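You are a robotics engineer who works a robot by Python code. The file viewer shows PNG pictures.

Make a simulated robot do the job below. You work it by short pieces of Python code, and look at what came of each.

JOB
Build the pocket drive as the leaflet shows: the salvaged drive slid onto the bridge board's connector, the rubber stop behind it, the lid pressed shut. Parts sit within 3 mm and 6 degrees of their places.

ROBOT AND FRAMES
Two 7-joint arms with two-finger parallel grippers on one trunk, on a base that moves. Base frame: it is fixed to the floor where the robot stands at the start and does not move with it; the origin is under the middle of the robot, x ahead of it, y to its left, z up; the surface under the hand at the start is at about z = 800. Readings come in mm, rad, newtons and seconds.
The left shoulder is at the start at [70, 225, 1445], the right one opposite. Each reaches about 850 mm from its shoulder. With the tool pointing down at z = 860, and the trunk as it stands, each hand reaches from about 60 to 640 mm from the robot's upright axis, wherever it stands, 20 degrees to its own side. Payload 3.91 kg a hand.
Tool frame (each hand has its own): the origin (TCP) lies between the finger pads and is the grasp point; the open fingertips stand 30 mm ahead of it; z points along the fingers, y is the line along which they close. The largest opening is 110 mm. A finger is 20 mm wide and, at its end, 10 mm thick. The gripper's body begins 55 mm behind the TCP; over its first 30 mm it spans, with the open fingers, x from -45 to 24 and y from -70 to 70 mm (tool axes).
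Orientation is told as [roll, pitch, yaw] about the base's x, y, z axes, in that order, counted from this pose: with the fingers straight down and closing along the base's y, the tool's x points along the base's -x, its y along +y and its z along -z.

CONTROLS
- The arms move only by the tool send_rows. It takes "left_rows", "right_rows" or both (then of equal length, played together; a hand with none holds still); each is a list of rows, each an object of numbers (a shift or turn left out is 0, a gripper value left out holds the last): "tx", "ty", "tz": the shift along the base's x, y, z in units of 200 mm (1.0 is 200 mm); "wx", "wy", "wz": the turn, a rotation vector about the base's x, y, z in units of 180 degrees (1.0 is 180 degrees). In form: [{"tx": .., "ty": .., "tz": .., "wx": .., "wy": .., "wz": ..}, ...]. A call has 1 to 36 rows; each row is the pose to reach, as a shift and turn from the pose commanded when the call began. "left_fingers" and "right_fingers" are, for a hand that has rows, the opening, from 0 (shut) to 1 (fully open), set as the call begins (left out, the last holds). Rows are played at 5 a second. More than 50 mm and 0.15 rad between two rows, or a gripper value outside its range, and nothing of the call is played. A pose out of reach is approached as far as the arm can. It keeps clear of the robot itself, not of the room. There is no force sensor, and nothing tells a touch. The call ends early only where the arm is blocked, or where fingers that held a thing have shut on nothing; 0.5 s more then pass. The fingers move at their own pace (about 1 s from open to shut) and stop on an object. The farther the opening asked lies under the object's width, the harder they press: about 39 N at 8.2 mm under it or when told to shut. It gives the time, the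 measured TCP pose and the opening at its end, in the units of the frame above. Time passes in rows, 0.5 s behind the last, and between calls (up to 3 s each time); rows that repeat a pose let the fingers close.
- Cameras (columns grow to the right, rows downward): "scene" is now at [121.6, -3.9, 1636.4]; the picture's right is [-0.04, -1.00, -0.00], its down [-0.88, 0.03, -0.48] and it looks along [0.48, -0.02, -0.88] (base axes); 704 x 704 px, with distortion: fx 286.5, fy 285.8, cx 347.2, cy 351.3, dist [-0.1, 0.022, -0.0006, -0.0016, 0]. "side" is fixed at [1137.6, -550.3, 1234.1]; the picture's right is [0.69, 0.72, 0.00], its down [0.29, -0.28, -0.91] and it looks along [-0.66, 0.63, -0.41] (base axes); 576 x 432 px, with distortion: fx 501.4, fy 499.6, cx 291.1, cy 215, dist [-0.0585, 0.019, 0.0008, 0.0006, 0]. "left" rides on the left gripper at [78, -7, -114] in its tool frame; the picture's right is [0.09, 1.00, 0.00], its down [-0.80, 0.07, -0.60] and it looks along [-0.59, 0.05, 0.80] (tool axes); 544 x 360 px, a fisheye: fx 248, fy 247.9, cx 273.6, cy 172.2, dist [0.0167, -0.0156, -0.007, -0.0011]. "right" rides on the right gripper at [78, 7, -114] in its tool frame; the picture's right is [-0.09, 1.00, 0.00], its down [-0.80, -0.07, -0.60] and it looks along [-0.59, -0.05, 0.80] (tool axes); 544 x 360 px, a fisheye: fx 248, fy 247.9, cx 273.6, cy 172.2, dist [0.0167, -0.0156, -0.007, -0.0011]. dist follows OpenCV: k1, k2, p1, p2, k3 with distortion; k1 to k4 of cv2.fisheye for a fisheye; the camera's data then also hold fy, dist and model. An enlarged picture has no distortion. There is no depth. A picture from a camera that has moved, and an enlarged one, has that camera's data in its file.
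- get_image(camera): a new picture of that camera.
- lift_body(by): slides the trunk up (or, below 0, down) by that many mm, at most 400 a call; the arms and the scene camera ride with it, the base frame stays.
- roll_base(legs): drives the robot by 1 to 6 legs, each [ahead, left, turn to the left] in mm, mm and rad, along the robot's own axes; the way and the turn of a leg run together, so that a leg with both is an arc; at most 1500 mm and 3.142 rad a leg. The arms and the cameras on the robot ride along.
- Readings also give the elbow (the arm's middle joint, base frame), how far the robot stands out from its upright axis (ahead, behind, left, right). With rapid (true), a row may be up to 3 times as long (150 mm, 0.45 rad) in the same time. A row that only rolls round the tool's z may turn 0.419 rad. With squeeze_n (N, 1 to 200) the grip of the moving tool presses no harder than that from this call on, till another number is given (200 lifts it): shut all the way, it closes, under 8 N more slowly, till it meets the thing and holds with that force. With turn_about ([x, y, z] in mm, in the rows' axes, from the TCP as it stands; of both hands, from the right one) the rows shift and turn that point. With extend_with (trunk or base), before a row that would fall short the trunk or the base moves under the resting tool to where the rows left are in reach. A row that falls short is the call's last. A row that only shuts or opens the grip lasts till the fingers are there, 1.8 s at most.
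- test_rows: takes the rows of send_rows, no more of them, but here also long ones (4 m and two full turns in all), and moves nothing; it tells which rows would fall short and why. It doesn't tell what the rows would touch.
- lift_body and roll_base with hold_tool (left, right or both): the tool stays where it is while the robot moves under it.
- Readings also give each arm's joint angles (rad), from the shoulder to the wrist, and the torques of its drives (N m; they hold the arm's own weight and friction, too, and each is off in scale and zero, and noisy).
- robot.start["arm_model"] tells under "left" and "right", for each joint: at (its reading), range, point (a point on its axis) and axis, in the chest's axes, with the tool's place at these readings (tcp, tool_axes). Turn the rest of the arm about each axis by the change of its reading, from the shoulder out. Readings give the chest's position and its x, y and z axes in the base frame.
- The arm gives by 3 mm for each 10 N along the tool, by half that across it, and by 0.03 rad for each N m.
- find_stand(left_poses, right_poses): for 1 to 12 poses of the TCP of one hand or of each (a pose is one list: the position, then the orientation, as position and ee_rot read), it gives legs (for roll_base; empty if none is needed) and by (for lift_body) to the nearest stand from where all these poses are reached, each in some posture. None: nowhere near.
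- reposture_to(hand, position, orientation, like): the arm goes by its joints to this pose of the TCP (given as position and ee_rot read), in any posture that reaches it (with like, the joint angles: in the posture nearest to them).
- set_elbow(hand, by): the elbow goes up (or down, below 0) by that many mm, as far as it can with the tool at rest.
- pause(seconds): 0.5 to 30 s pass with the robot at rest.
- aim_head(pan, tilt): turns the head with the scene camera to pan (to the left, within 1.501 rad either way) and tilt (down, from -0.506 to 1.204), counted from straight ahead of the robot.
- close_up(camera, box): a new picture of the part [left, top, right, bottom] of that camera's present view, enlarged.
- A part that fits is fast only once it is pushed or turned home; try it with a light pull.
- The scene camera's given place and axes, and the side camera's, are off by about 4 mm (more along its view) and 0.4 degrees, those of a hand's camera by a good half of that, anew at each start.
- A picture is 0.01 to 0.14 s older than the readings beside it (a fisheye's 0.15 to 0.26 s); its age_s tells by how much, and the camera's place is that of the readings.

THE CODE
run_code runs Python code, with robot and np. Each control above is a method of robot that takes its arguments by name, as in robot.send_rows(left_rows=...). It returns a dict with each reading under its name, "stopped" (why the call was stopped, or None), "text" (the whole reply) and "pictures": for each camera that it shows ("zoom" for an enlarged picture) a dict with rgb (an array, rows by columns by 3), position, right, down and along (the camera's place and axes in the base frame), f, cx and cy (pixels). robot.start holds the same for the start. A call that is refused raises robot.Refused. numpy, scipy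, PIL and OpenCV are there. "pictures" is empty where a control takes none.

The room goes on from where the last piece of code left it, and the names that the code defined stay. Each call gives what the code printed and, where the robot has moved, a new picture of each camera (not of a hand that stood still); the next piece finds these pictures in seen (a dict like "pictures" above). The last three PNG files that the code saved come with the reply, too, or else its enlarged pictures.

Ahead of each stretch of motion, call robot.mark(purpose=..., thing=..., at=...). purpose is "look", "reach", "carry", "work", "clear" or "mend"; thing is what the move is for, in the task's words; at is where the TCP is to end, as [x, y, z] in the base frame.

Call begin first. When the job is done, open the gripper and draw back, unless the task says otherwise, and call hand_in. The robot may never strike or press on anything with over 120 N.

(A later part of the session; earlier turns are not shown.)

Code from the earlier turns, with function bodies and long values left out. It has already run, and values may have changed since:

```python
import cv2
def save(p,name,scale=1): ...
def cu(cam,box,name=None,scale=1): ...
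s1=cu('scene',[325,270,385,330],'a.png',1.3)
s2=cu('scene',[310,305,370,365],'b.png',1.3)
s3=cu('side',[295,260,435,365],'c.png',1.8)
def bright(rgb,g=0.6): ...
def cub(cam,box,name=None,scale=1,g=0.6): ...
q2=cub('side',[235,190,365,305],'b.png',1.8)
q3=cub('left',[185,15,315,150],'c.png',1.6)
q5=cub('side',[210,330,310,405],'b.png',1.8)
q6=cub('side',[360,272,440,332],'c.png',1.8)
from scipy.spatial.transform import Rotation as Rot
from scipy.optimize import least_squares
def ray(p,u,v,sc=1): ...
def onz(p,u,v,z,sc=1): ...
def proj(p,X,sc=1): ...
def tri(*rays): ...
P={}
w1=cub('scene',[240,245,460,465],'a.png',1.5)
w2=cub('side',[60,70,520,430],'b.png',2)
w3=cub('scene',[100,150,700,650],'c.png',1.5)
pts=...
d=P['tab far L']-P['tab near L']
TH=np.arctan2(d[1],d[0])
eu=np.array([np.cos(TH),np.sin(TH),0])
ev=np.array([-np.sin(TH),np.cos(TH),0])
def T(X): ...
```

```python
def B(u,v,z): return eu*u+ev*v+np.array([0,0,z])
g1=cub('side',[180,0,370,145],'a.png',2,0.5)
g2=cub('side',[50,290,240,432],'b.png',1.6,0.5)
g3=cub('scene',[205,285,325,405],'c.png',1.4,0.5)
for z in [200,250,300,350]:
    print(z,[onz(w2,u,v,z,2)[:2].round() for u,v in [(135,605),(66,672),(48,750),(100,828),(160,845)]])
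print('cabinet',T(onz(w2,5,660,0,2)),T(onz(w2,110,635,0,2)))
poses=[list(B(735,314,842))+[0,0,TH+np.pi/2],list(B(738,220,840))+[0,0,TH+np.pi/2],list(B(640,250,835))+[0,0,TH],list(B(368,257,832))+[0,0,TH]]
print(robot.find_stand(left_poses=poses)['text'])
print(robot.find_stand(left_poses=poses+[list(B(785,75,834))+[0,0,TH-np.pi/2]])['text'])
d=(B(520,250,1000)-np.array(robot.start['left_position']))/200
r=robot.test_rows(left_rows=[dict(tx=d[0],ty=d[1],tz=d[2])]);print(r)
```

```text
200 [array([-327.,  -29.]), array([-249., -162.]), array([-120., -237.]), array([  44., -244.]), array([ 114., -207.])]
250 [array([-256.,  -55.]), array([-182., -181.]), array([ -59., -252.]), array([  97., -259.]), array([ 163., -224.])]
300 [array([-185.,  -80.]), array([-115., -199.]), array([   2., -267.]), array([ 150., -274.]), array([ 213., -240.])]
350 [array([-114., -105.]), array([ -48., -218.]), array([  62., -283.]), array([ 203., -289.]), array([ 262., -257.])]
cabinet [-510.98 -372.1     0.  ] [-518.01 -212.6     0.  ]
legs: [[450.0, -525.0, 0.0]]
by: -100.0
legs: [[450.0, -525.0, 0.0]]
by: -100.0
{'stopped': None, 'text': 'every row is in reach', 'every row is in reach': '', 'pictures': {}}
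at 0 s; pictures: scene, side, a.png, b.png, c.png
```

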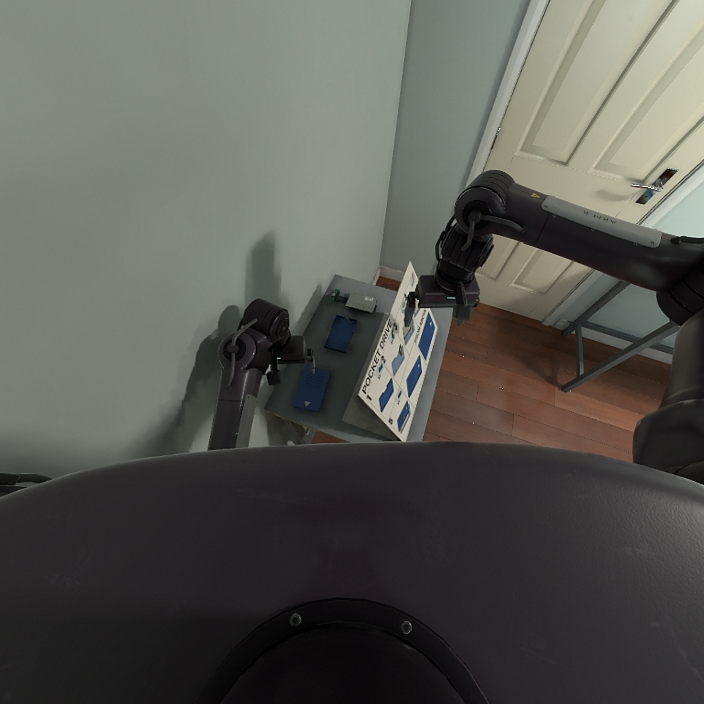

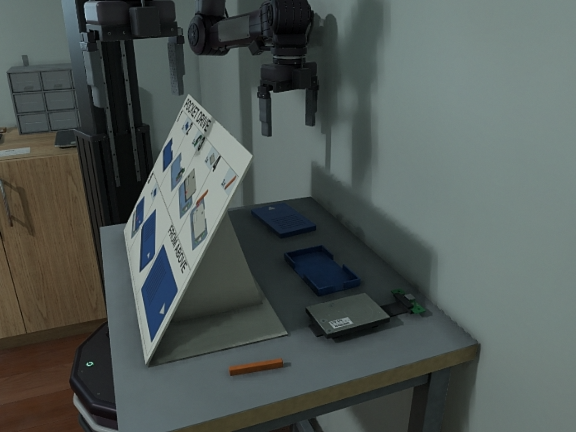

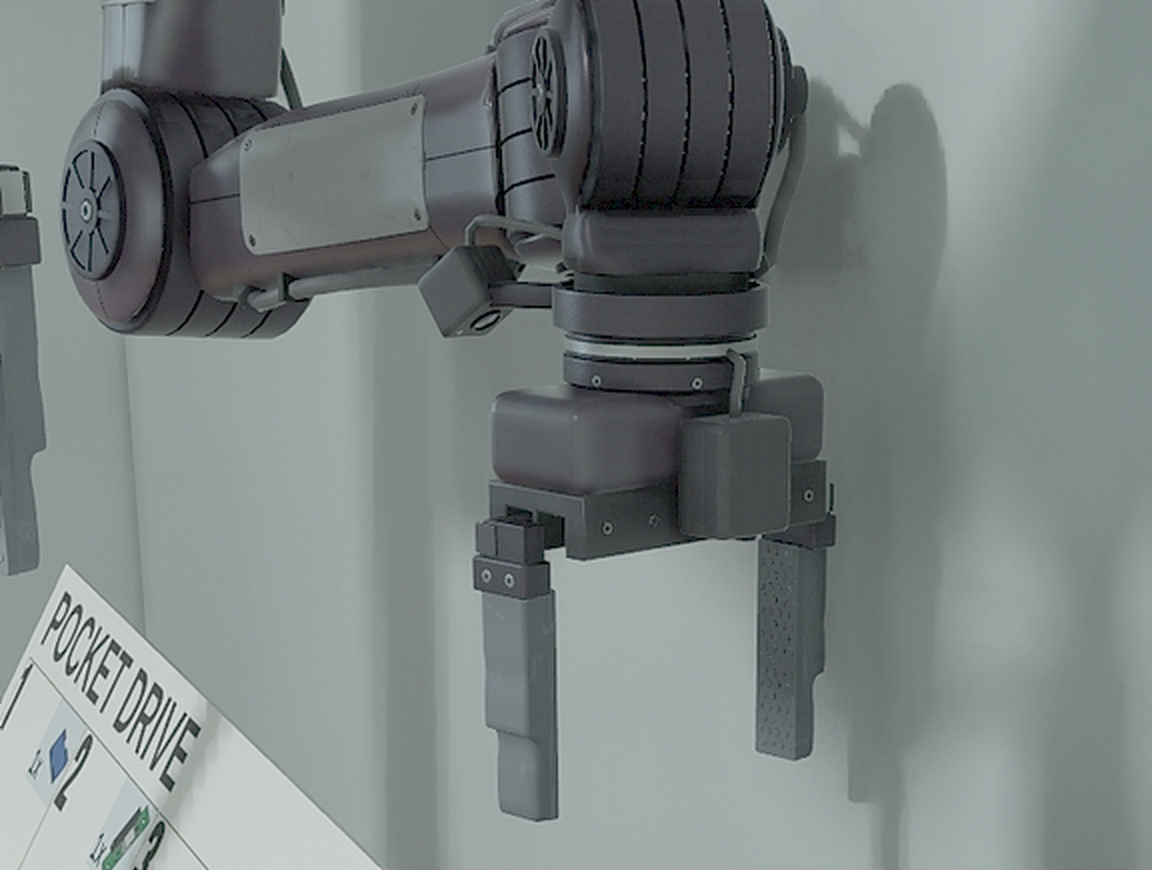

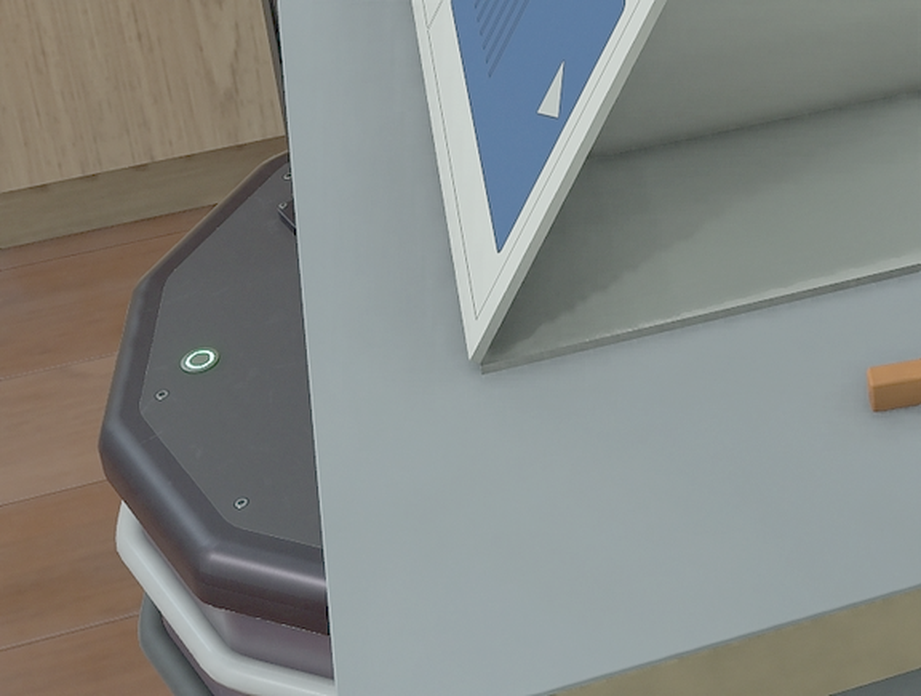

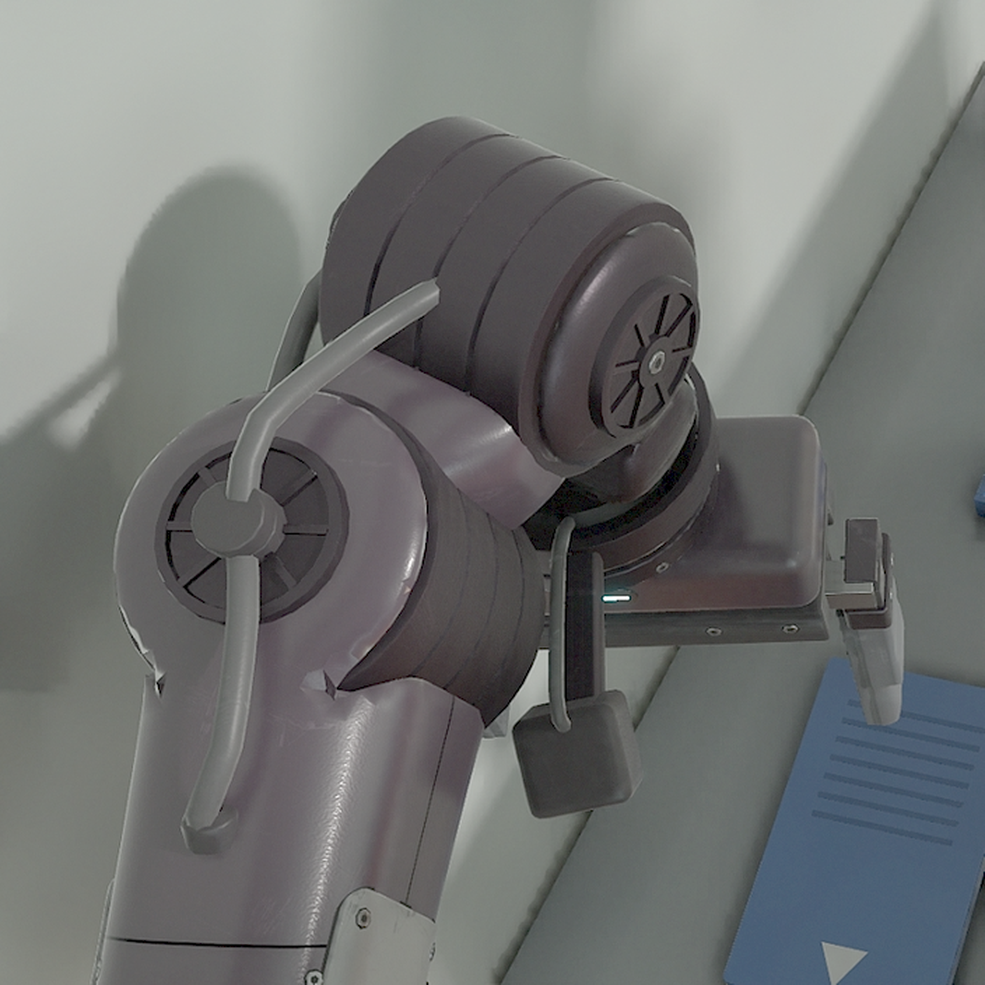

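```python
g4=cub('scene',[255,395,335,460],'a.png',1.3,0.5)
g5=cub('side',[270,330,500,432],'b.png',1.8,0.5)
g6=cub('left',[250,0,400,90],'c.png',1.5,0.5)
AM=robot.start['arm_model']
def fk(q,hand='left'):
    m=AM[hand];R=np.eye(3);t=np.zeros(3);pts=[];axs=[]
    for i in range(7):
        p=np.array(m['point'][i]);a=np.array(m['axis'][i]);a=a/np.linalg.norm(a)
        pts.append(R@p+t);axs.append(R@a)
        Ri=Rot.from_rotvec(a*(q[i]-m['at'][i])).as_matrix()
        t=t+R@(p-Ri@p);R=R@Ri
    return np.array(pts),np.array(axs),R@np.array(m['tcp'])+t,R@np.array(m['tool_axes']).T
R0=np.diag([-1.,1,-1])
def Rof(rpy): return Rot.from_euler('xyz',rpy).as_matrix()@R0
def rpyof(R): return Rot.from_matrix(R@R0.T).as_euler('xyz')
st=robot.start
C=np.array(st['chest axes']).T;c=np.array(st['chest position'])
pp,aa,tcp,Rt=fk(st['left_joint angles']);print(C@tcp+c,C@Rt,st['left_position'],repr(st['left_ee_rot']))
print([T(C@p+c) for p in pp])
```

```text
[ 419.19  132.71 1013.99] [[-1. -0.  0.]
 [-0.  1. -0.]
 [-0. -0. -1.]] [421.9, 131.6, 1012.4] [0.001, 0.003, 0.0]
[array([   4.34,  170.25, 1445.11]), array([ -22.75,  234.79, 1445.07]), array([ -24.07,  225.95, 1355.58]), array([  -7.92,  210.5 , 1145.83]), array([ 262.5 ,  293.01, 1186.74]), array([ 335.03,  284.5 , 1204.  ]), array([ 335.1 ,  284.58, 1149.  ])]
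at 0 s; pictures: a.png, b.png, c.png
```

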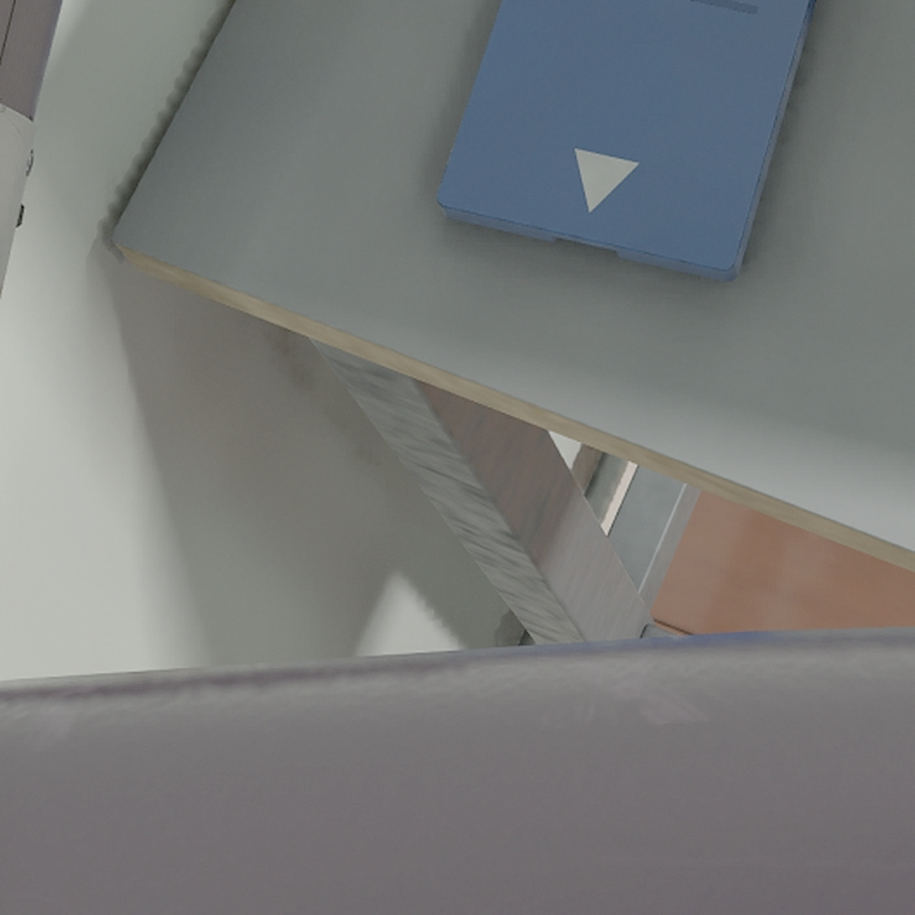

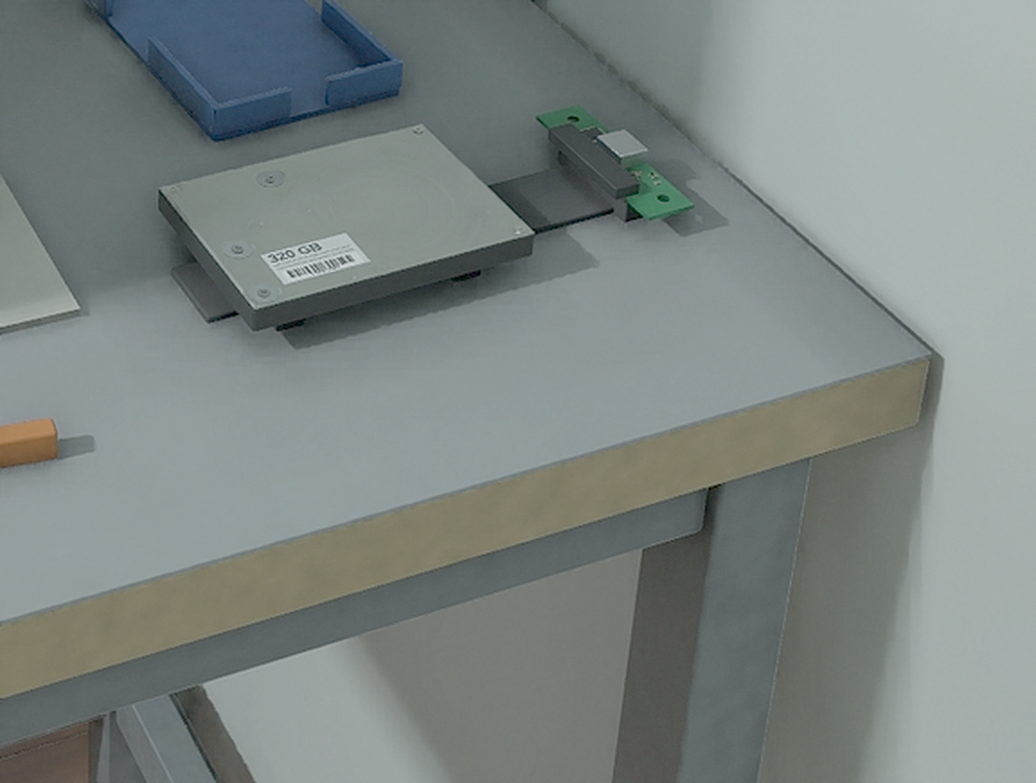

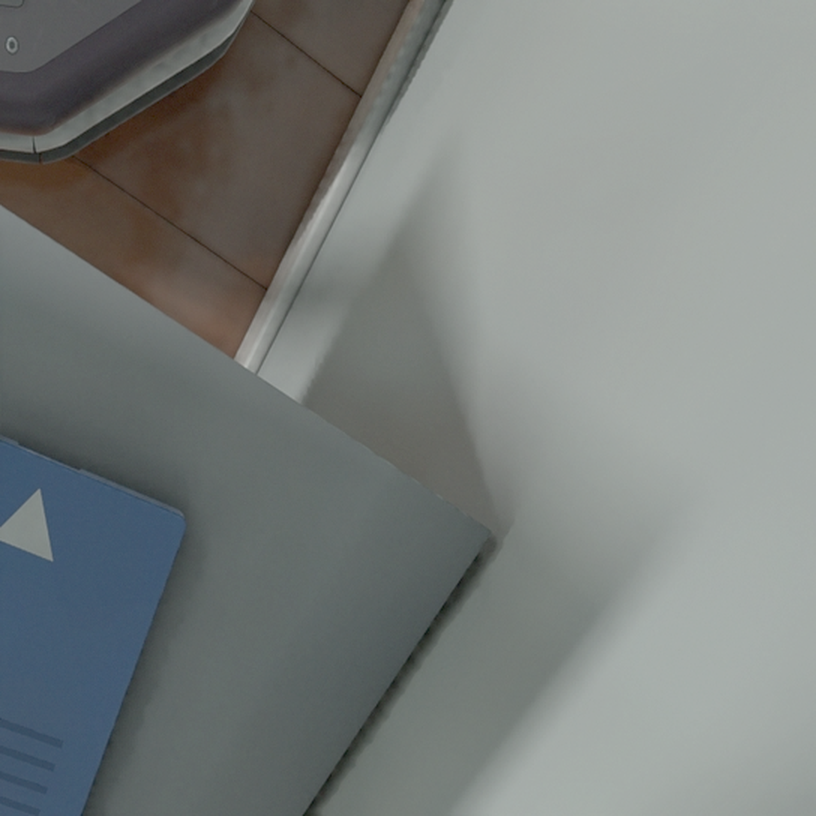

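```python
Rz=lambda a:Rot.from_euler('z',a).as_matrix()
RT=Rz(TH)  # table->base
rng=np.array(AM['left']['range'])
def Rtool(yaw,roll=0,pitch=0): # table frame; roll about u, pitch about v applied after yaw (deg)
    return Rot.from_euler('xy',np.radians([roll,pitch])).as_matrix()@Rz(np.radians(yaw))@R0
def leafdist(X):
    X=np.atleast_2d(X);o=np.array([315,-57,803.]);e2=np.array([0,152,263.]);L=np.linalg.norm(e2);e2/=L
    a=np.clip(X[:,0]-315,0,423);b=np.clip((X-o)@e2,0,L)
    return np.linalg.norm(X-(o+np.outer(a,[1,0,0])+np.outer(b,e2)),axis=1)-3
def boxpts(x,y,z,n=5):
    return np.array(np.meshgrid(np.linspace(*x,n),np.linspace(*y,2*n),np.linspace(*z,n))).reshape(3,-1).T
HP=np.vstack([boxpts((-26,26),(-72,72),(-102,-50)),boxpts((-47,-20),(-20,20),(-97,-55)),boxpts((60,100),(-24,10),(-140,-100))])
def clear(pts,tcp,R):
    out={}
    for nm,(i,j,r) in {'up':(1,3,58),'el':(3,3,68),'fo':(3,4,48),'w':(4,5,52),'n':(5,6,42)}.items():
        X=np.linspace(pts[i],pts[j],15);out[nm]=(round(371-X[:,1].max()-r),round(leafdist(X).min()-r))
    X=HP@R.T+tcp;out['h']=(round(371-X[:,1].max()),round(leafdist(X).min()))
    return out
def world(q,S):
    Cc=Rz(np.radians(S[2]));cc=np.array([S[0],S[1],S[3]])+Cc@np.array([3,0,0])
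    pp,aa,tcp,R=fk(q);return pp@Cc.T+cc,Cc@tcp+cc,Cc@R
def ik(X,R,S,q0,q3=None,w=1.0):
    def f(q):
        pp,tcp,Rr=world(q,S)
        e=[(tcp-X),300*Rot.from_matrix(Rr@R.T).as_rotvec(),w*(q-q0)]
        if q3 is not None: e.append([30*(q[2]-q3)])
        return np.concatenate(e)
    s=least_squares(f,np.clip(q0,rng[:,0]+.03,rng[:,1]-.03),bounds=(rng[:,0]+.02,rng[:,1]-.02));return s.x,np.linalg.norm(s.fun[:6])
q0=np.array(st['left_joint angles'])
for S in [(10,70,-45,1270),(10,70,-35,1240)]:
    q=np.array([.5,.5,0,1.5,0,-1.8,0.5]);print(S)
    for nm,X,R in [('via',(580,255,950),Rtool(22)),('board',(735,314,842),Rtool(91,3)),('place',(637,249,835),Rtool(3)),('drive',(738,220,841),Rtool(92)),('dplace',(585,246,834),Rtool(3)),('stop',(789,95,834),Rtool(-97,-15)),('stop0',(789,90,834),Rtool(-97,0)),('splace',(534,250,843),Rtool(-87,-15)),('lid',(368,257,832),Rtool(-175)),('lid',(368,257,832),Rtool(5))]:
        q,e=ik(np.array(X),R,S,q);pp,tcp,Rr=world(q,S);print(nm,round(e,1),q,pp[3].round(),clear(pp,tcp,Rr))
```

```text
(10, 70, -45, 1270)
via 27.6 [ 0.02  0.03  0.98  2.02  0.   -1.99  0.18] [248. 188. 971.] {'up': (125, 58), 'el': (115, 74), 'fo': (83, 73), 'w': (66, 91), 'n': (75, 114), 'h': (40, 86)}
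board 0.0 [ 0.3   0.48  0.82  1.08  0.44 -1.63  1.01] [ 389.  225. 1027.] {'up': (88, 60), 'el': (78, 64), 'fo': (60, 84), 'w': (15, 118), 'n': (22, 167), 'h': (13, 138)}
place 0.0 [ 0.12  0.12  1.    1.6  -0.21 -1.76  0.04] [287. 185. 978.] {'up': (128, 41), 'el': (118, 55), 'fo': (75, 74), 'w': (70, 104), 'n': (80, 114), 'h': (49, 131)}
drive 0.0 [ 0.37  0.39  0.68  1.12  0.5  -1.66  1.12] [ 386.  190. 1021.] {'up': (123, 33), 'el': (113, 34), 'fo': (133, 49), 'w': (99, 45), 'n': (109, 85), 'h': (103, 61)}
dplace 0.0 [ 0.02 -0.03  1.01  1.79 -0.16 -1.78 -0.01] [236. 176. 970.] {'up': (131, 57), 'el': (127, 71), 'fo': (82, 76), 'w': (73, 102), 'n': (83, 112), 'h': (52, 129)}
stop 0.0 [ 0.66  0.46  0.8   0.68 -0.58 -1.45 -1.21] [ 443.  164. 1072.] {'up': (131, 8), 'el': (139, -2), 'fo': (143, 18), 'w': (139, 27), 'n': (185, 39), 'h': (141, 52)}
stop0 0.0 [ 0.66  0.48  0.48  0.69 -0.46 -1.48 -1.12] [ 446.  163. 1075.] {'up': (131, 7), 'el': (140, -3), 'fo': (160, -3), 'w': (188, -17), 'n': (239, 9), 'h': (179, 33)}
splace 0.0 [ 0.35 -0.21  1.54  1.89 -0.51 -1.92 -1.74] [261.  78. 992.] {'up': (131, -3), 'el': (225, -13), 'fo': (46, 1), 'w': (20, 137), 'n': (30, 162), 'h': (-12, 171)}
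lid 0.0 [-1.04  0.33  0.76  2.26 -1.45 -0.77 -1.09] [ 132.  425. 1115.] {'up': (-112, 181), 'el': (-122, 309), 'fo': (-102, 160), 'w': (14, 113), 'n': (72, 123), 'h': (40, 139)}
lid 0.0 [-1.04  0.33  0.76  2.26 -1.45 -0.77  2.06] [ 132.  425. 1115.] {'up': (-112, 181), 'el': (-122, 309), 'fo': (-102, 160), 'w': (14, 113), 'n': (72, 123), 'h': (40, 139)}
(10, 70, -35, 1240)
via 46.0 [ 0.07  0.07  0.71  2.    0.   -1.99  0.28] [244. 221. 944.] {'up': (92, 92), 'el': (82, 114), 'fo': (76, 97), 'w': (66, 97), 'n': (75, 114), 'h': (40, 92)}
board 0.0 [ 0.46  0.44  0.54  1.06  0.42 -1.69  1.1 ] [ 384.  252. 1009.] {'up': (61, 86), 'el': (51, 96), 'fo': (53, 116), 'w': (15, 125), 'n': (22, 167), 'h': (13, 138)}
place 0.0 [ 0.21  0.12  0.74  1.59 -0.2  -1.83  0.11] [287. 214. 954.] {'up': (97, 74), 'el': (89, 91), 'fo': (70, 109), 'w': (66, 104), 'n': (80, 114), 'h': (49, 131)}
drive 0.0 [ 0.52  0.34  0.42  1.07  0.49 -1.7   1.21] [ 385.  215. 1007.] {'up': (97, 60), 'el': (88, 63), 'fo': (108, 55), 'w': (99, 51), 'n': (109, 85), 'h': (103, 61)}
dplace 0.0 [ 0.07  0.02  0.74  1.79 -0.14 -1.86  0.06] [236. 210. 942.] {'up': (97, 90), 'el': (93, 108), 'fo': (76, 111), 'w': (72, 102), 'n': (83, 112), 'h': (52, 129)}
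stop 0.0 [ 0.85  0.36  0.56  0.56 -0.49 -1.44 -1.22] [ 442.  186. 1071.] {'up': (97, 30), 'el': (117, 20), 'fo': (137, 38), 'w': (140, 27), 'n': (185, 39), 'h': (141, 52)}
stop0 0.0 [ 0.89  0.37  0.23  0.52 -0.35 -1.46 -1.16] [ 448.  176. 1082.] {'up': (97, 22), 'el': (127, 12), 'fo': (147, -6), 'w': (191, -19), 'n': (239, 9), 'h': (179, 33)}
splace 0.0 [ 0.28 -0.26  1.19  1.93 -0.37 -1.96 -1.7 ] [236. 116. 960.] {'up': (97, 45), 'el': (187, 35), 'fo': (43, 49), 'w': (20, 140), 'n': (30, 162), 'h': (-12, 171)}
lid 25.5 [-0.63 -0.38  0.57  2.4  -0.12 -1.68 -2.98] [  13.  220. 1001.] {'up': (93, 174), 'el': (83, 262), 'fo': (87, 101), 'w': (83, 89), 'n': (94, 99), 'h': (56, 126)}
lid 0.0 [-0.69 -0.2   0.39  2.38  0.73 -1.72 -0.45] [  24.  273. 1000.] {'up': (40, 178), 'el': (30, 276), 'fo': (50, 85), 'w': (62, 81), 'n': (72, 123), 'h': (40, 139)}
at 0 s; pictures: none, as the robot has not moved
```

```python
from scipy.spatial.transform import Slerp
last=dict(robot.start)
CMD={}
def meas(h='left'): return T(last[h+'_position']),RT.T@Rof(last[h+'_ee_rot'])
def sync(h='left'): CMD[h]=meas(h)
sync();sync('right')
def ypr(R): 
    e=Rot.from_matrix(R@R0.T).as_euler('zxy',degrees=True);return e
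def armpts(h='left'):
    C=np.array(last['chest axes']).T;c=np.array(last['chest position'])
    pp,aa,tcp,R=fk(last[h+'_joint angles'],h);return (pp@C.T+c)@RT
def stance():
    c=T(last['chest position']);return (c[0]-2,c[1]+1,np.degrees(last['robot x, y, heading'][2]-TH),c[2])
def upd(r,h='left',quiet=False):
    last.update({k:v for k,v in r.items() if k!='pictures'})
    X,R=meas(h)
    print('t',r.get('t'),'stopped',r['stopped'],'TCP',X,'yaw,roll,pitch',ypr(R),'w',last[h+'_gripper_width'],'err',X-CMD[h][0])
    if not quiet:
        print(' q',np.array(last[h+'_joint angles']),'tq',np.array(last[h+'_joint torques']),'elbow',T(last[h+'_elbow']),'stance',np.array(stance()))
        print(' clr',clear(armpts(h),X,R))
    return r
def path(way,h='left',v=35,w=0.13,nmin=2,rad=25):
    X0,Ra=CMD[h];Xs=[X0]+[np.array(a[0],float) for a in way];Rs=[Ra]+[a[1] for a in way]
    Rr=Rot.from_matrix(np.array(Rs))
    L=[max(np.linalg.norm(Xs[i+1]-Xs[i])/(way[i][2] if len(way[i])>2 else v),(Rr[i+1]*Rr[i].inv()).magnitude()/w,1e-3) for i in range(len(way))]
    s=np.concatenate([[0],np.cumsum(L)]);sl=Slerp(s,Rr)
    n=max(nmin,int(np.ceil(s[-1]+1.5)) if s[-1]>1 else nmin)
    vel=np.minimum(1,np.minimum(np.arange(1,n+1),np.arange(n,0,-1))/2.2);t=np.cumsum(vel);t=np.clip(t/t[-1]*s[-1],0,s[-1])
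    XX=np.array([np.interp(t,s,np.array(Xs)[:,k]) for k in range(3)]).T
    return [(XX[i],sl(t[i]).as_matrix()) for i in range(n)]
def torows(ps,h='left'):
    X0,Ra=CMD[h];rows=[]
    for X,R in ps:
        d=RT@(X-X0)/200;rv=RT@Rot.from_matrix(R@Ra.T).as_rotvec()/np.pi
        rows.append(dict(tx=float(d[0]),ty=float(d[1]),tz=float(d[2]),wx=float(rv[0]),wy=float(rv[1]),wz=float(rv[2])))
    return rows
def play(ps,h='left',f=None,quiet=False,**kw):
    a={h+'_rows':torows(ps,h)}
    if f is not None: a[h+'_fingers']=float(f/110)
    r=robot.send_rows(**a,**kw);CMD[h]=ps[-1]
    upd(r,h,quiet)
    if r['stopped']: print(r['text'])
    return r
def go(way,h='left',f=None,v=35,w=0.13,nmin=2,quiet=False,**kw): return play(path(way,h,v,w,nmin),h,f,quiet,**kw)
def mark(p,th,X): robot.mark(purpose=p,thing=th,at=[float(a) for a in B(*X)])
mark('reach','bridge board',(500,255,1035))
r=go([((500,255,1035),Rtool(28))],f=62)
print(r['text'])
```

```text
t 2.6 stopped None TCP [ 500.29  257.08 1035.3 ] yaw,roll,pitch [27.76 -0.23 -0.18] w 61.9 err [0.29 2.08 0.3 ]
 q [ 0.47 -0.18 -0.25  1.23 -0.26 -1.72  0.64] tq [14.49 -5.07  0.12  8.96 -0.1  -0.11 -0.13] elbow [ 136.87  239.76 1188.9 ] stance [   5.57    2.34   23.   1444.9 ]
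 clr {'up': (73, 198), 'el': (63, 188), 'fo': (54, 162), 'w': (50, 174), 'n': (71, 149), 'h': (38, 86)}
t: 2.6
left_position: [560.8, 43.4, 1035.3]
left_ee_rot: [-0.005, -0.001, 0.087]
left_gripper_width: 61.9
left_joint angles: [0.468, -0.176, -0.246, 1.229, -0.258, -1.723, 0.642]
left_joint torques: [14.49, -5.07, 0.12, 8.96, -0.1, -0.11, -0.13]
left_elbow: [219.0, 168.1, 1188.9]
right_position: [477.3, -212.3, 1128.8]
right_ee_rot: [0.001, 0.003, -0.001]
right_gripper_width: 109.9
right_joint angles: [1.496, 0.81, -1.632, 1.733, -1.463, -0.072, 2.492]
right_joint torques: [15.88, 0.86, 7.51, -0.02, -0.04, 0.1, 0.21]
right_elbow: [289.8, -426.6, 1425.0]
left joints allow a turn about the tool's z of: [0.175, -2.793]
trunk travel left (down, up): [-940.0, 0.0]
robot x, y, heading: [2.3, -1.4, 0.004]
stands out: [612.0, 265.0, 287.0, 499.0]
chest position: [7.5, -1.7, 1444.9]
chest axes: [[1.0, 0.0, -0.0044], [0.0, 1.0, 0.0012], [0.0044, -0.0012, 1.0]]
head pan, tilt: [-0.037, 1.07]
at 3 s; pictures: scene, left, side
```

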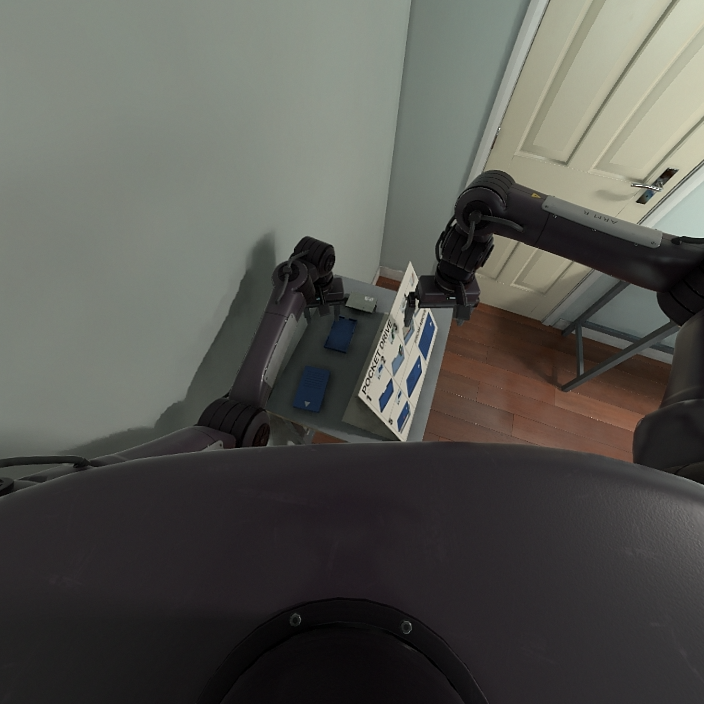

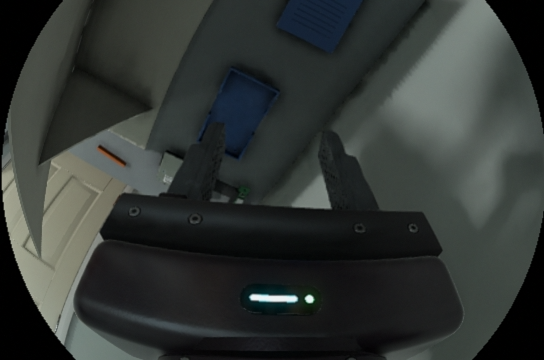

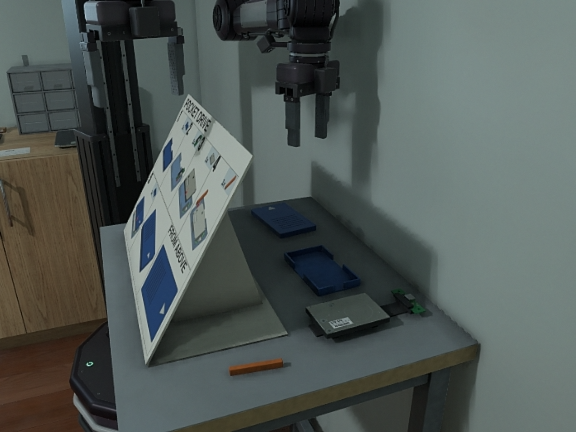

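```python
def shot(cam,X,half,name=None,scale=1.5,g=0.55):
    """close-up about table-frame point X, half = half-width in px of the source"""
    p=robot.get_image(camera=cam)['pictures'][cam]
    d=B(*X)-np.array(p['position']);xc=np.array([[d@p['right'],d@p['down'],d@p['along']]])
    K=np.array([[p['f'],0,p['cx']],[0,p.get('fy',p['f']),p['cy']],[0,0,1]])
    if p.get('model')=='fisheye': uv=cv2.fisheye.projectPoints(xc[None],np.zeros(3),np.zeros(3),K,np.array(p['dist'],float))[0].ravel()
    else: uv=cv2.projectPoints(xc,np.zeros(3),np.zeros(3),K,np.array(p['dist'],float))[0].ravel()
    H,W=p['rgb'].shape[:2];hy=half*(0.75 if cam=='side' else 1)
    cx=np.clip(uv[0],half,W-half);cy=np.clip(uv[1],hy,H-hy)
    z=cub(cam,[int(cx-half),int(cy-hy),int(cx+half),int(cy+hy)],name,scale,g)
    z['sc']=scale;z['cam']=cam;z['tool']=meas();z['w']=last['left_gripper_width'];return z
h1=shot('left',(593,246,805),60,'a.png',1.7)
h2=shot('left',(789,70,805),35,'b.png',1.7)
h3=shot('side',(500,257,1030),48,'c.png',1.7)
S=(3,1,23,1445);q=q0.copy()
for t in np.linspace(0,1,12)[1:]:
    q,e=ik((1-t)*np.array([338,284.6,1012.4])+t*np.array([500,255,1035]),Rtool(22.8+5.2*t),S,q)
print(q,last['left_joint angles'])
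```

```text
[ 0.49 -0.18 -0.25  1.19 -0.27 -1.71  0.66] [0.468, -0.176, -0.246, 1.229, -0.258, -1.723, 0.642]
at 3 s; pictures: a.png, b.png, c.png
```

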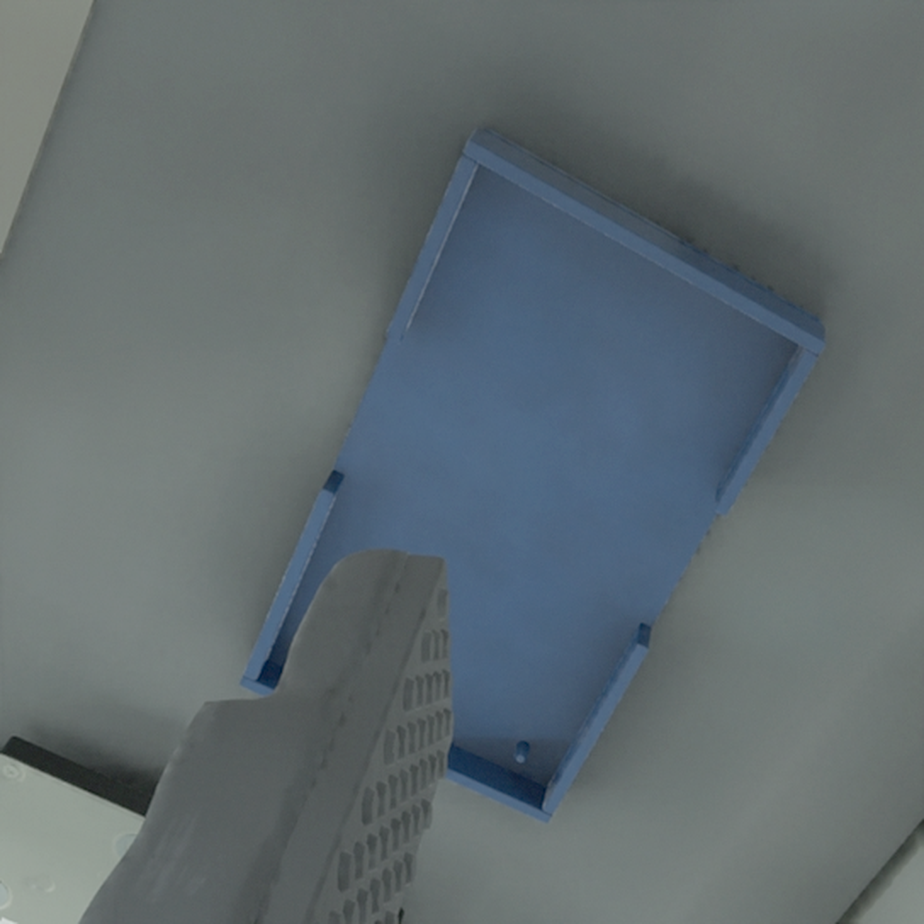

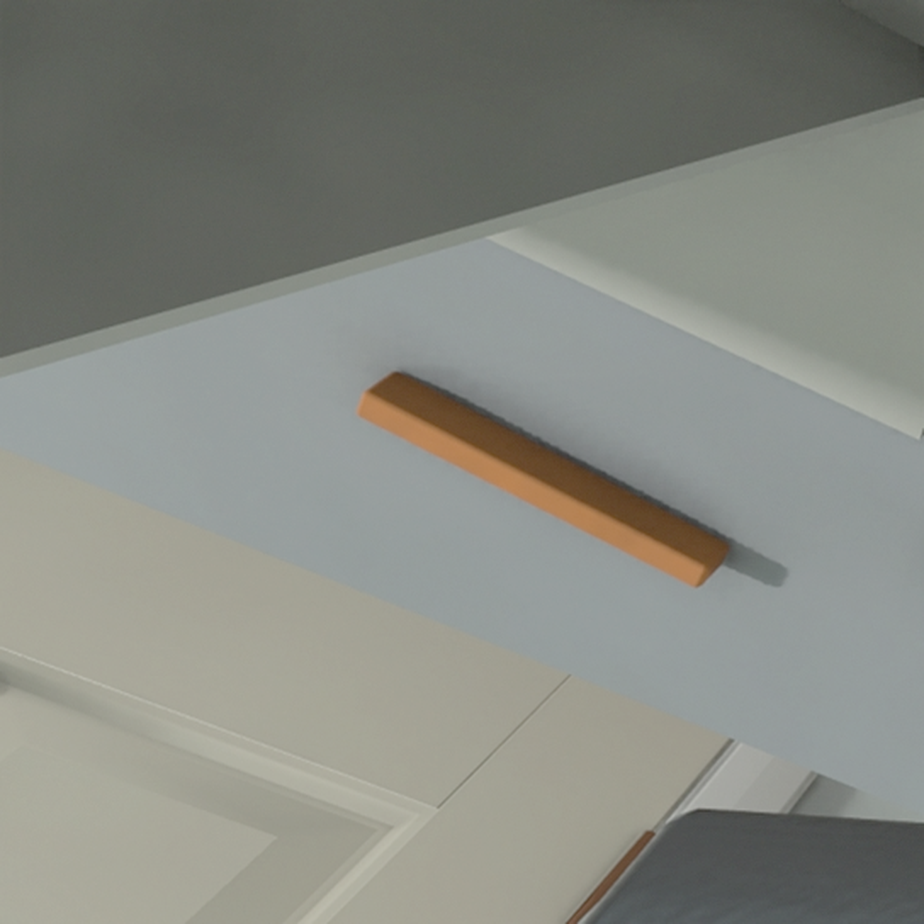

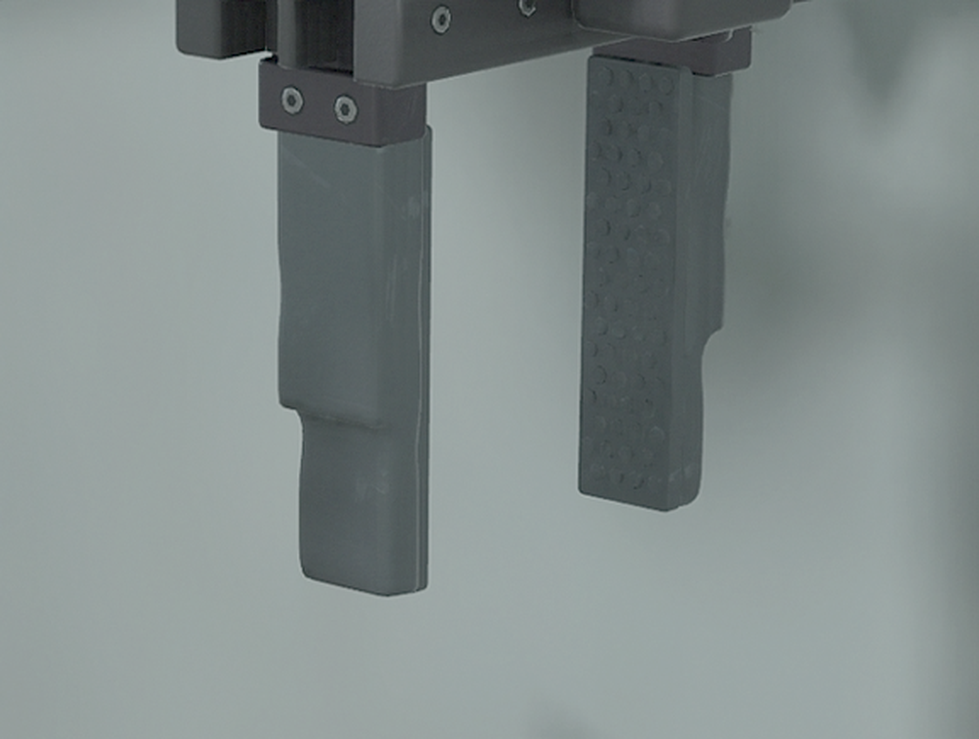

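```python
def ikstep(X,R,S,q):
    Cc=Rz(np.radians(S[2]))
    for it in range(12):
        pp,aa,tcp,Rr=fk(q);cc=np.array([S[0],S[1],S[3]])+Cc@np.array([3,0,0])
        pp=pp@Cc.T+cc;aa=aa@Cc.T;tcp=Cc@tcp+cc;Rr=Cc@Rr
        e=np.concatenate([(X-tcp)/1000,Rot.from_matrix(R@Rr.T).as_rotvec()*.3])
        if np.linalg.norm(e)<1e-4:break
        J=np.vstack([np.cross(aa,(tcp-pp)/1000).T,aa.T*.3])
        for k in range(3):
            dq=J.T@np.linalg.solve(J@J.T+1e-5*np.eye(6),e)
            bad=((q+dq<rng[:,0]+.01)&(dq<0))|((q+dq>rng[:,1]-.01)&(dq>0))
            if not bad.any():break
            J[:,bad]=0
        q=q+dq/max(1,np.abs(dq).max()/.1)
    return q,np.linalg.norm(e)*1000
def simseq(seq,q=None,S=None,X=None,R=None,show=True):
    q=np.array(last['left_joint angles']) if q is None else q;S=np.array(stance() if S is None else S)
    if X is None: X,R=CMD['left']
    for nm,X1,R1,S1 in seq:
        X1=X if X1 is None else np.array(X1,float);R1=R if R1 is None else R1;S1=S if S1 is None else np.array(S1,float)
        sl=Slerp([0,1],Rot.from_matrix([R,R1]));em=0;mw=(999,'');ml=(999,'')
        for t in np.linspace(0,1,13)[1:]:
            St=S+(S1-S)*t;q,e=ikstep(X+(X1-X)*t,sl(t).as_matrix(),St,q);em=max(em,e)
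            pp,tcp,Rr=world(q,St);cl=clear(pp,tcp,Rr)
            mw=min([mw]+[(a[0],k) for k,a in cl.items()]);ml=min([ml]+[(a[1],k) for k,a in cl.items()])
        if show: print(nm,round(em,1),q,pp[3].round(),'wall',mw,'leaf',ml)
        X,R,S=X1,R1,S1
for (u0,v0,hd,z1,z2) in [(14,65,-36,1290,1230),(14,70,-30,1270,1200)]:
    print(u0,v0,hd)
    simseq([('roll',None,None,(u0,v0,hd,1445)),('lift',(500,255,1035-1445+z1),None,(u0,v0,hd,z1)),('via',(590,255,880),Rtool(45),None),('preb',(735,314,870),Rtool(91,3),None),('board',(735,314,842),None,None),('up',(735,305,865),None,None),('mid',(690,260,865),Rtool(50),None),('pre',(637,249,860),Rtool(3),None),('place',(637,249,835),None,None),('up',(637,249,865),None,None),('pred',(738,220,865),Rtool(92),None),('drive',(738,220,841),None,None),('pre',(585,246,860),Rtool(3),None),('dpl',(585,246,834),None,None),('up',(700,200,930),Rtool(50),None),('lift',(700,200,930-z1+z2),None,(u0,v0,hd,z2)),('pres',(788,150,860),Rtool(83,-12),None),('stop',(788,97,834),None,None),('up',(780,160,865),None,None),('spl',(534,270,850),Rtool(93,-12),None),('lift',(534,260,850+150),Rtool(93),(u0,v0,hd,z2+150)),('lid',(368,257,832),Rtool(5),None),('lid2',(480,250,865),Rtool(95),None),('lid3',(593,246,835),Rtool(183),None)])
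```

```text
14 65 -36
roll 0.0 [-0.15 -0.19  0.81  2.07 -0.09 -1.84  0.38] [ 154.  191. 1149.] wall (40, 'h') leaf (83, 'h')
lift 0.0 [-0.15 -0.19  0.81  2.07 -0.09 -1.84  0.38] [154. 191. 994.] wall (40, 'h') leaf (76, 'fo')
via 0.0 [ 0.04  0.05  0.74  1.78  0.03 -1.84  0.65] [240. 215. 992.] wall (41, 'h') leaf (83, 'fo')
preb 0.0 [ 0.42  0.43  0.62  1.05  0.31 -1.64  1.18] [ 382.  245. 1053.] wall (13, 'h') leaf (77, 'up')
board 0.0 [ 0.43  0.42  0.63  0.97  0.3  -1.56  1.18] [ 383.  241. 1053.] wall (13, 'h') leaf (75, 'el')
up 0.0 [ 0.42  0.42  0.6   1.05  0.31 -1.63  1.19] [ 381.  241. 1051.] wall (13, 'h') leaf (75, 'el')
mid 0.0 [ 0.29  0.26  0.69  1.34  0.01 -1.72  0.76] [ 333.  222. 1020.] wall (25, 'h') leaf (64, 'el')
pre 0.0 [ 0.19  0.11  0.82  1.55 -0.36 -1.77  0.21] [ 286.  204. 1002.] wall (40, 'h') leaf (58, 'up')
place 0.0 [ 0.17  0.12  0.8   1.49 -0.35 -1.7   0.22] [ 283.  210. 1001.] wall (49, 'h') leaf (59, 'el')
up 0.0 [ 0.2   0.11  0.82  1.56 -0.36 -1.78  0.21] [ 287.  203. 1002.] wall (49, 'h') leaf (57, 'el')
pred 0.0 [ 0.48  0.33  0.5   1.07  0.36 -1.65  1.29] [ 381.  208. 1049.] wall (49, 'h') leaf (43, 'el')
drive 0.0 [ 0.49  0.32  0.52  1.    0.34 -1.58  1.29] [ 382.  204. 1049.] wall (96, 'el') leaf (39, 'el')
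pre 0.0 [ 0.08 -0.02  0.85  1.75 -0.35 -1.8   0.18] [237. 192. 992.] wall (52, 'h') leaf (45, 'el')
dpl 0.0 [ 0.05 -0.01  0.83  1.69 -0.35 -1.72  0.2 ] [233. 198. 991.] wall (52, 'h') leaf (72, 'up')
up 0.0 [ 0.37  0.26  0.55  1.43  0.04 -1.88  0.86] [ 351.  207. 1029.] wall (54, 'h') leaf (11, 'h')
lift 0.0 [ 0.37  0.26  0.55  1.43  0.04 -1.88  0.86] [351. 207. 969.] wall (96, 'el') leaf (10, 'h')
pres 0.0 [ 0.76  0.32  0.57  0.86  0.26 -1.66  1.2 ] [ 430.  171. 1038.] wall (99, 'el') leaf (9, 'el')
stop 0.0 [ 0.81  0.26  0.53  0.75  0.27 -1.55  1.25] [ 431.  149. 1044.] wall (105, 'up') leaf (-12, 'el')
up 0.1 [ 0.72  0.31  0.58  0.94  0.26 -1.7   1.18] [ 423.  174. 1030.] wall (105, 'up') leaf (-10, 'el')
spl 0.0 [ 0.13 -0.16  1.04  1.98 -0.   -2.    1.23] [224. 154. 935.] wall (10, 'w') leaf (26, 'h')
lift 0.0 [-0.05 -0.08  0.8   2.03 -0.05 -1.94  1.5 ] [ 196.  201. 1080.] wall (14, 'w') leaf (65, 'fo')
lid 26.6 [-0.35 -0.39  0.61  1.92  0.98 -1.4  -0.95] [  76.  171. 1110.] wall (37, 'h') leaf (37, 'fo')
lid2 14.9 [-0.24 -0.22  0.7   1.85  0.25 -1.53  1.31] [ 127.  198. 1089.] wall (39, 'h') leaf (69, 'fo')
lid3 0.0 [ 0.2  -0.01  0.71  1.31  0.9  -1.39  2.23] [ 270.  172. 1090.] wall (47, 'h') leaf (21, 'el')
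14 70 -30
roll 0.0 [-0.14 -0.14  0.63  2.03 -0.11 -1.85  0.48] [ 150.  219. 1147.] wall (40, 'h') leaf (83, 'h')
lift 0.0 [-0.14 -0.14  0.63  2.03 -0.11 -1.85  0.48] [150. 219. 972.] wall (40, 'h') leaf (81, 'h')
via 0.0 [ 0.1   0.07  0.58  1.77  0.   -1.89  0.73] [243. 235. 975.] wall (41, 'h') leaf (83, 'h')
preb 0.0 [ 0.52  0.39  0.45  1.03  0.28 -1.67  1.25] [ 380.  262. 1042.] wall (13, 'h') leaf (84, 'h')
board 0.0 [ 0.53  0.38  0.47  0.96  0.27 -1.59  1.25] [ 380.  259. 1042.] wall (13, 'h') leaf (94, 'el')
up 0.0 [ 0.52  0.38  0.44  1.02  0.28 -1.66  1.26] [ 379.  259. 1041.] wall (13, 'h') leaf (94, 'el')
mid 0.0 [ 0.38  0.24  0.54  1.31 -0.01 -1.76  0.83] [ 333.  240. 1008.] wall (25, 'h') leaf (83, 'up')
pre 0.0 [ 0.26  0.1   0.67  1.53 -0.38 -1.81  0.28] [287. 221. 988.] wall (40, 'h') leaf (78, 'up')
place 0.0 [ 0.24  0.11  0.65  1.47 -0.38 -1.74  0.29] [284. 227. 986.] wall (49, 'h') leaf (78, 'up')
up 0.0 [ 0.27  0.1   0.67  1.54 -0.38 -1.83  0.28] [288. 220. 988.] wall (49, 'h') leaf (76, 'up')
pred 0.0 [ 0.58  0.28  0.35  1.02  0.32 -1.67  1.36] [ 381.  224. 1042.] wall (49, 'h') leaf (49, 'h')
drive 0.0 [ 0.58  0.27  0.37  0.96  0.32 -1.6   1.36] [ 380.  221. 1041.] wall (79, 'el') leaf (50, 'h')
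pre 0.0 [ 0.13 -0.02  0.69  1.74 -0.37 -1.85  0.25] [238. 210. 975.] wall (52, 'h') leaf (61, 'h')
dpl 0.0 [ 0.11 -0.01  0.68  1.68 -0.37 -1.78  0.27] [233. 217. 974.] wall (52, 'h') leaf (91, 'up')
up 0.0 [ 0.48  0.23  0.4   1.38  0.01 -1.9   0.93] [ 354.  222. 1021.] wall (54, 'h') leaf (11, 'h')
lift 0.0 [ 0.48  0.23  0.4   1.38  0.01 -1.9   0.93] [354. 222. 951.] wall (81, 'el') leaf (10, 'h')
pres 0.0 [ 0.87  0.25  0.44  0.79  0.24 -1.67  1.26] [ 429.  187. 1030.] wall (81, 'up') leaf (17, 'h')
stop 0.0 [ 0.92  0.19  0.41  0.66  0.25 -1.56  1.32] [ 431.  166. 1039.] wall (81, 'up') leaf (-5, 'w')
up 0.1 [ 0.83  0.25  0.45  0.87  0.25 -1.72  1.25] [ 423.  190. 1020.] wall (81, 'up') leaf (-2, 'w')
spl 16.4 [ 0.14 -0.18  0.87  2.01 -0.07 -2.    1.35] [215. 171. 907.] wall (14, 'w') leaf (26, 'h')
lift 15.2 [-0.   -0.05  0.64  2.04 -0.09 -2.    1.59] [ 198.  222. 1050.] wall (17, 'w') leaf (66, 'h')
lid 0.0 [-0.54 -0.31  0.67  2.04 -0.67 -1.4   0.56] [  29.  229. 1094.] wall (29, 'w') leaf (59, 'h')
lid2 0.0 [-0.25 -0.15  0.54  1.91  0.07 -1.62  1.55] [ 120.  231. 1057.] wall (34, 'w') leaf (75, 'h')
lid3 0.0 [ 0.14  0.04  0.46  1.39  0.73 -1.53  2.53] [ 250.  220. 1057.] wall (47, 'h') leaf (57, 'w')
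at 3 s; pictures: none, as the robot has not moved
```

```python
mark('reach','bridge board',(500,255,1035))
r=robot.roll_base(legs=[[5.5,72,-0.977]],hold_tool='left');upd(r);print(r['text'])
```

```text
t 8.5 stopped None TCP [ 498.89  260.94 1035.4 ] yaw,roll,pitch [28.44  0.02  0.08] w 61.9 err [-1.11  5.94  0.4 ]
 q [ 0.01 -0.04  0.34  1.86 -0.13 -1.85  0.54] tq [ 8.58  2.57 -0.36  8.76 -0.01 -0.11 -0.11] elbow [ 143.81  237.69 1145.9 ] stance [   2.59   47.17  -14.53 1445.4 ]
 clr {'up': (64, 176), 'el': (64, 166), 'fo': (58, 143), 'w': (54, 166), 'n': (67, 153), 'h': (34, 89)}
t: 8.5
left_position: [561.0, 47.5, 1035.4]
left_ee_rot: [0.001, 0.001, 0.099]
left_gripper_width: 61.9
left_joint angles: [0.009, -0.038, 0.342, 1.859, -0.133, -1.854, 0.538]
left_joint torques: [8.58, 2.57, -0.36, 8.76, -0.01, -0.11, -0.11]
left_elbow: [224.6, 163.5, 1145.9]
right_position: [271.6, -412.2, 1128.7]
right_ee_rot: [0.001, 0.002, -0.653]
right_gripper_width: 109.9
right_joint angles: [1.496, 0.808, -1.634, 1.728, -1.461, -0.07, 2.489]
right_joint torques: [15.96, 0.79, 7.58, -0.39, -0.06, 0.1, 0.24]
right_elbow: [-5.3, -468.6, 1427.0]
trunk travel left (down, up): [-940.0, 0.0]
robot x, y, heading: [17.0, 42.8, -0.651]
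stands out: [538.0, 265.0, 388.0, 498.0]
chest position: [22.1, 40.8, 1445.4]
chest axes: [[0.7946, -0.6071, -0.0037], [0.6071, 0.7946, 0.0004], [0.0027, -0.0025, 1.0]]
head pan, tilt: [-0.037, 1.07]
cut short: leg 1
at 8 s; pictures: scene, right, left, side
```

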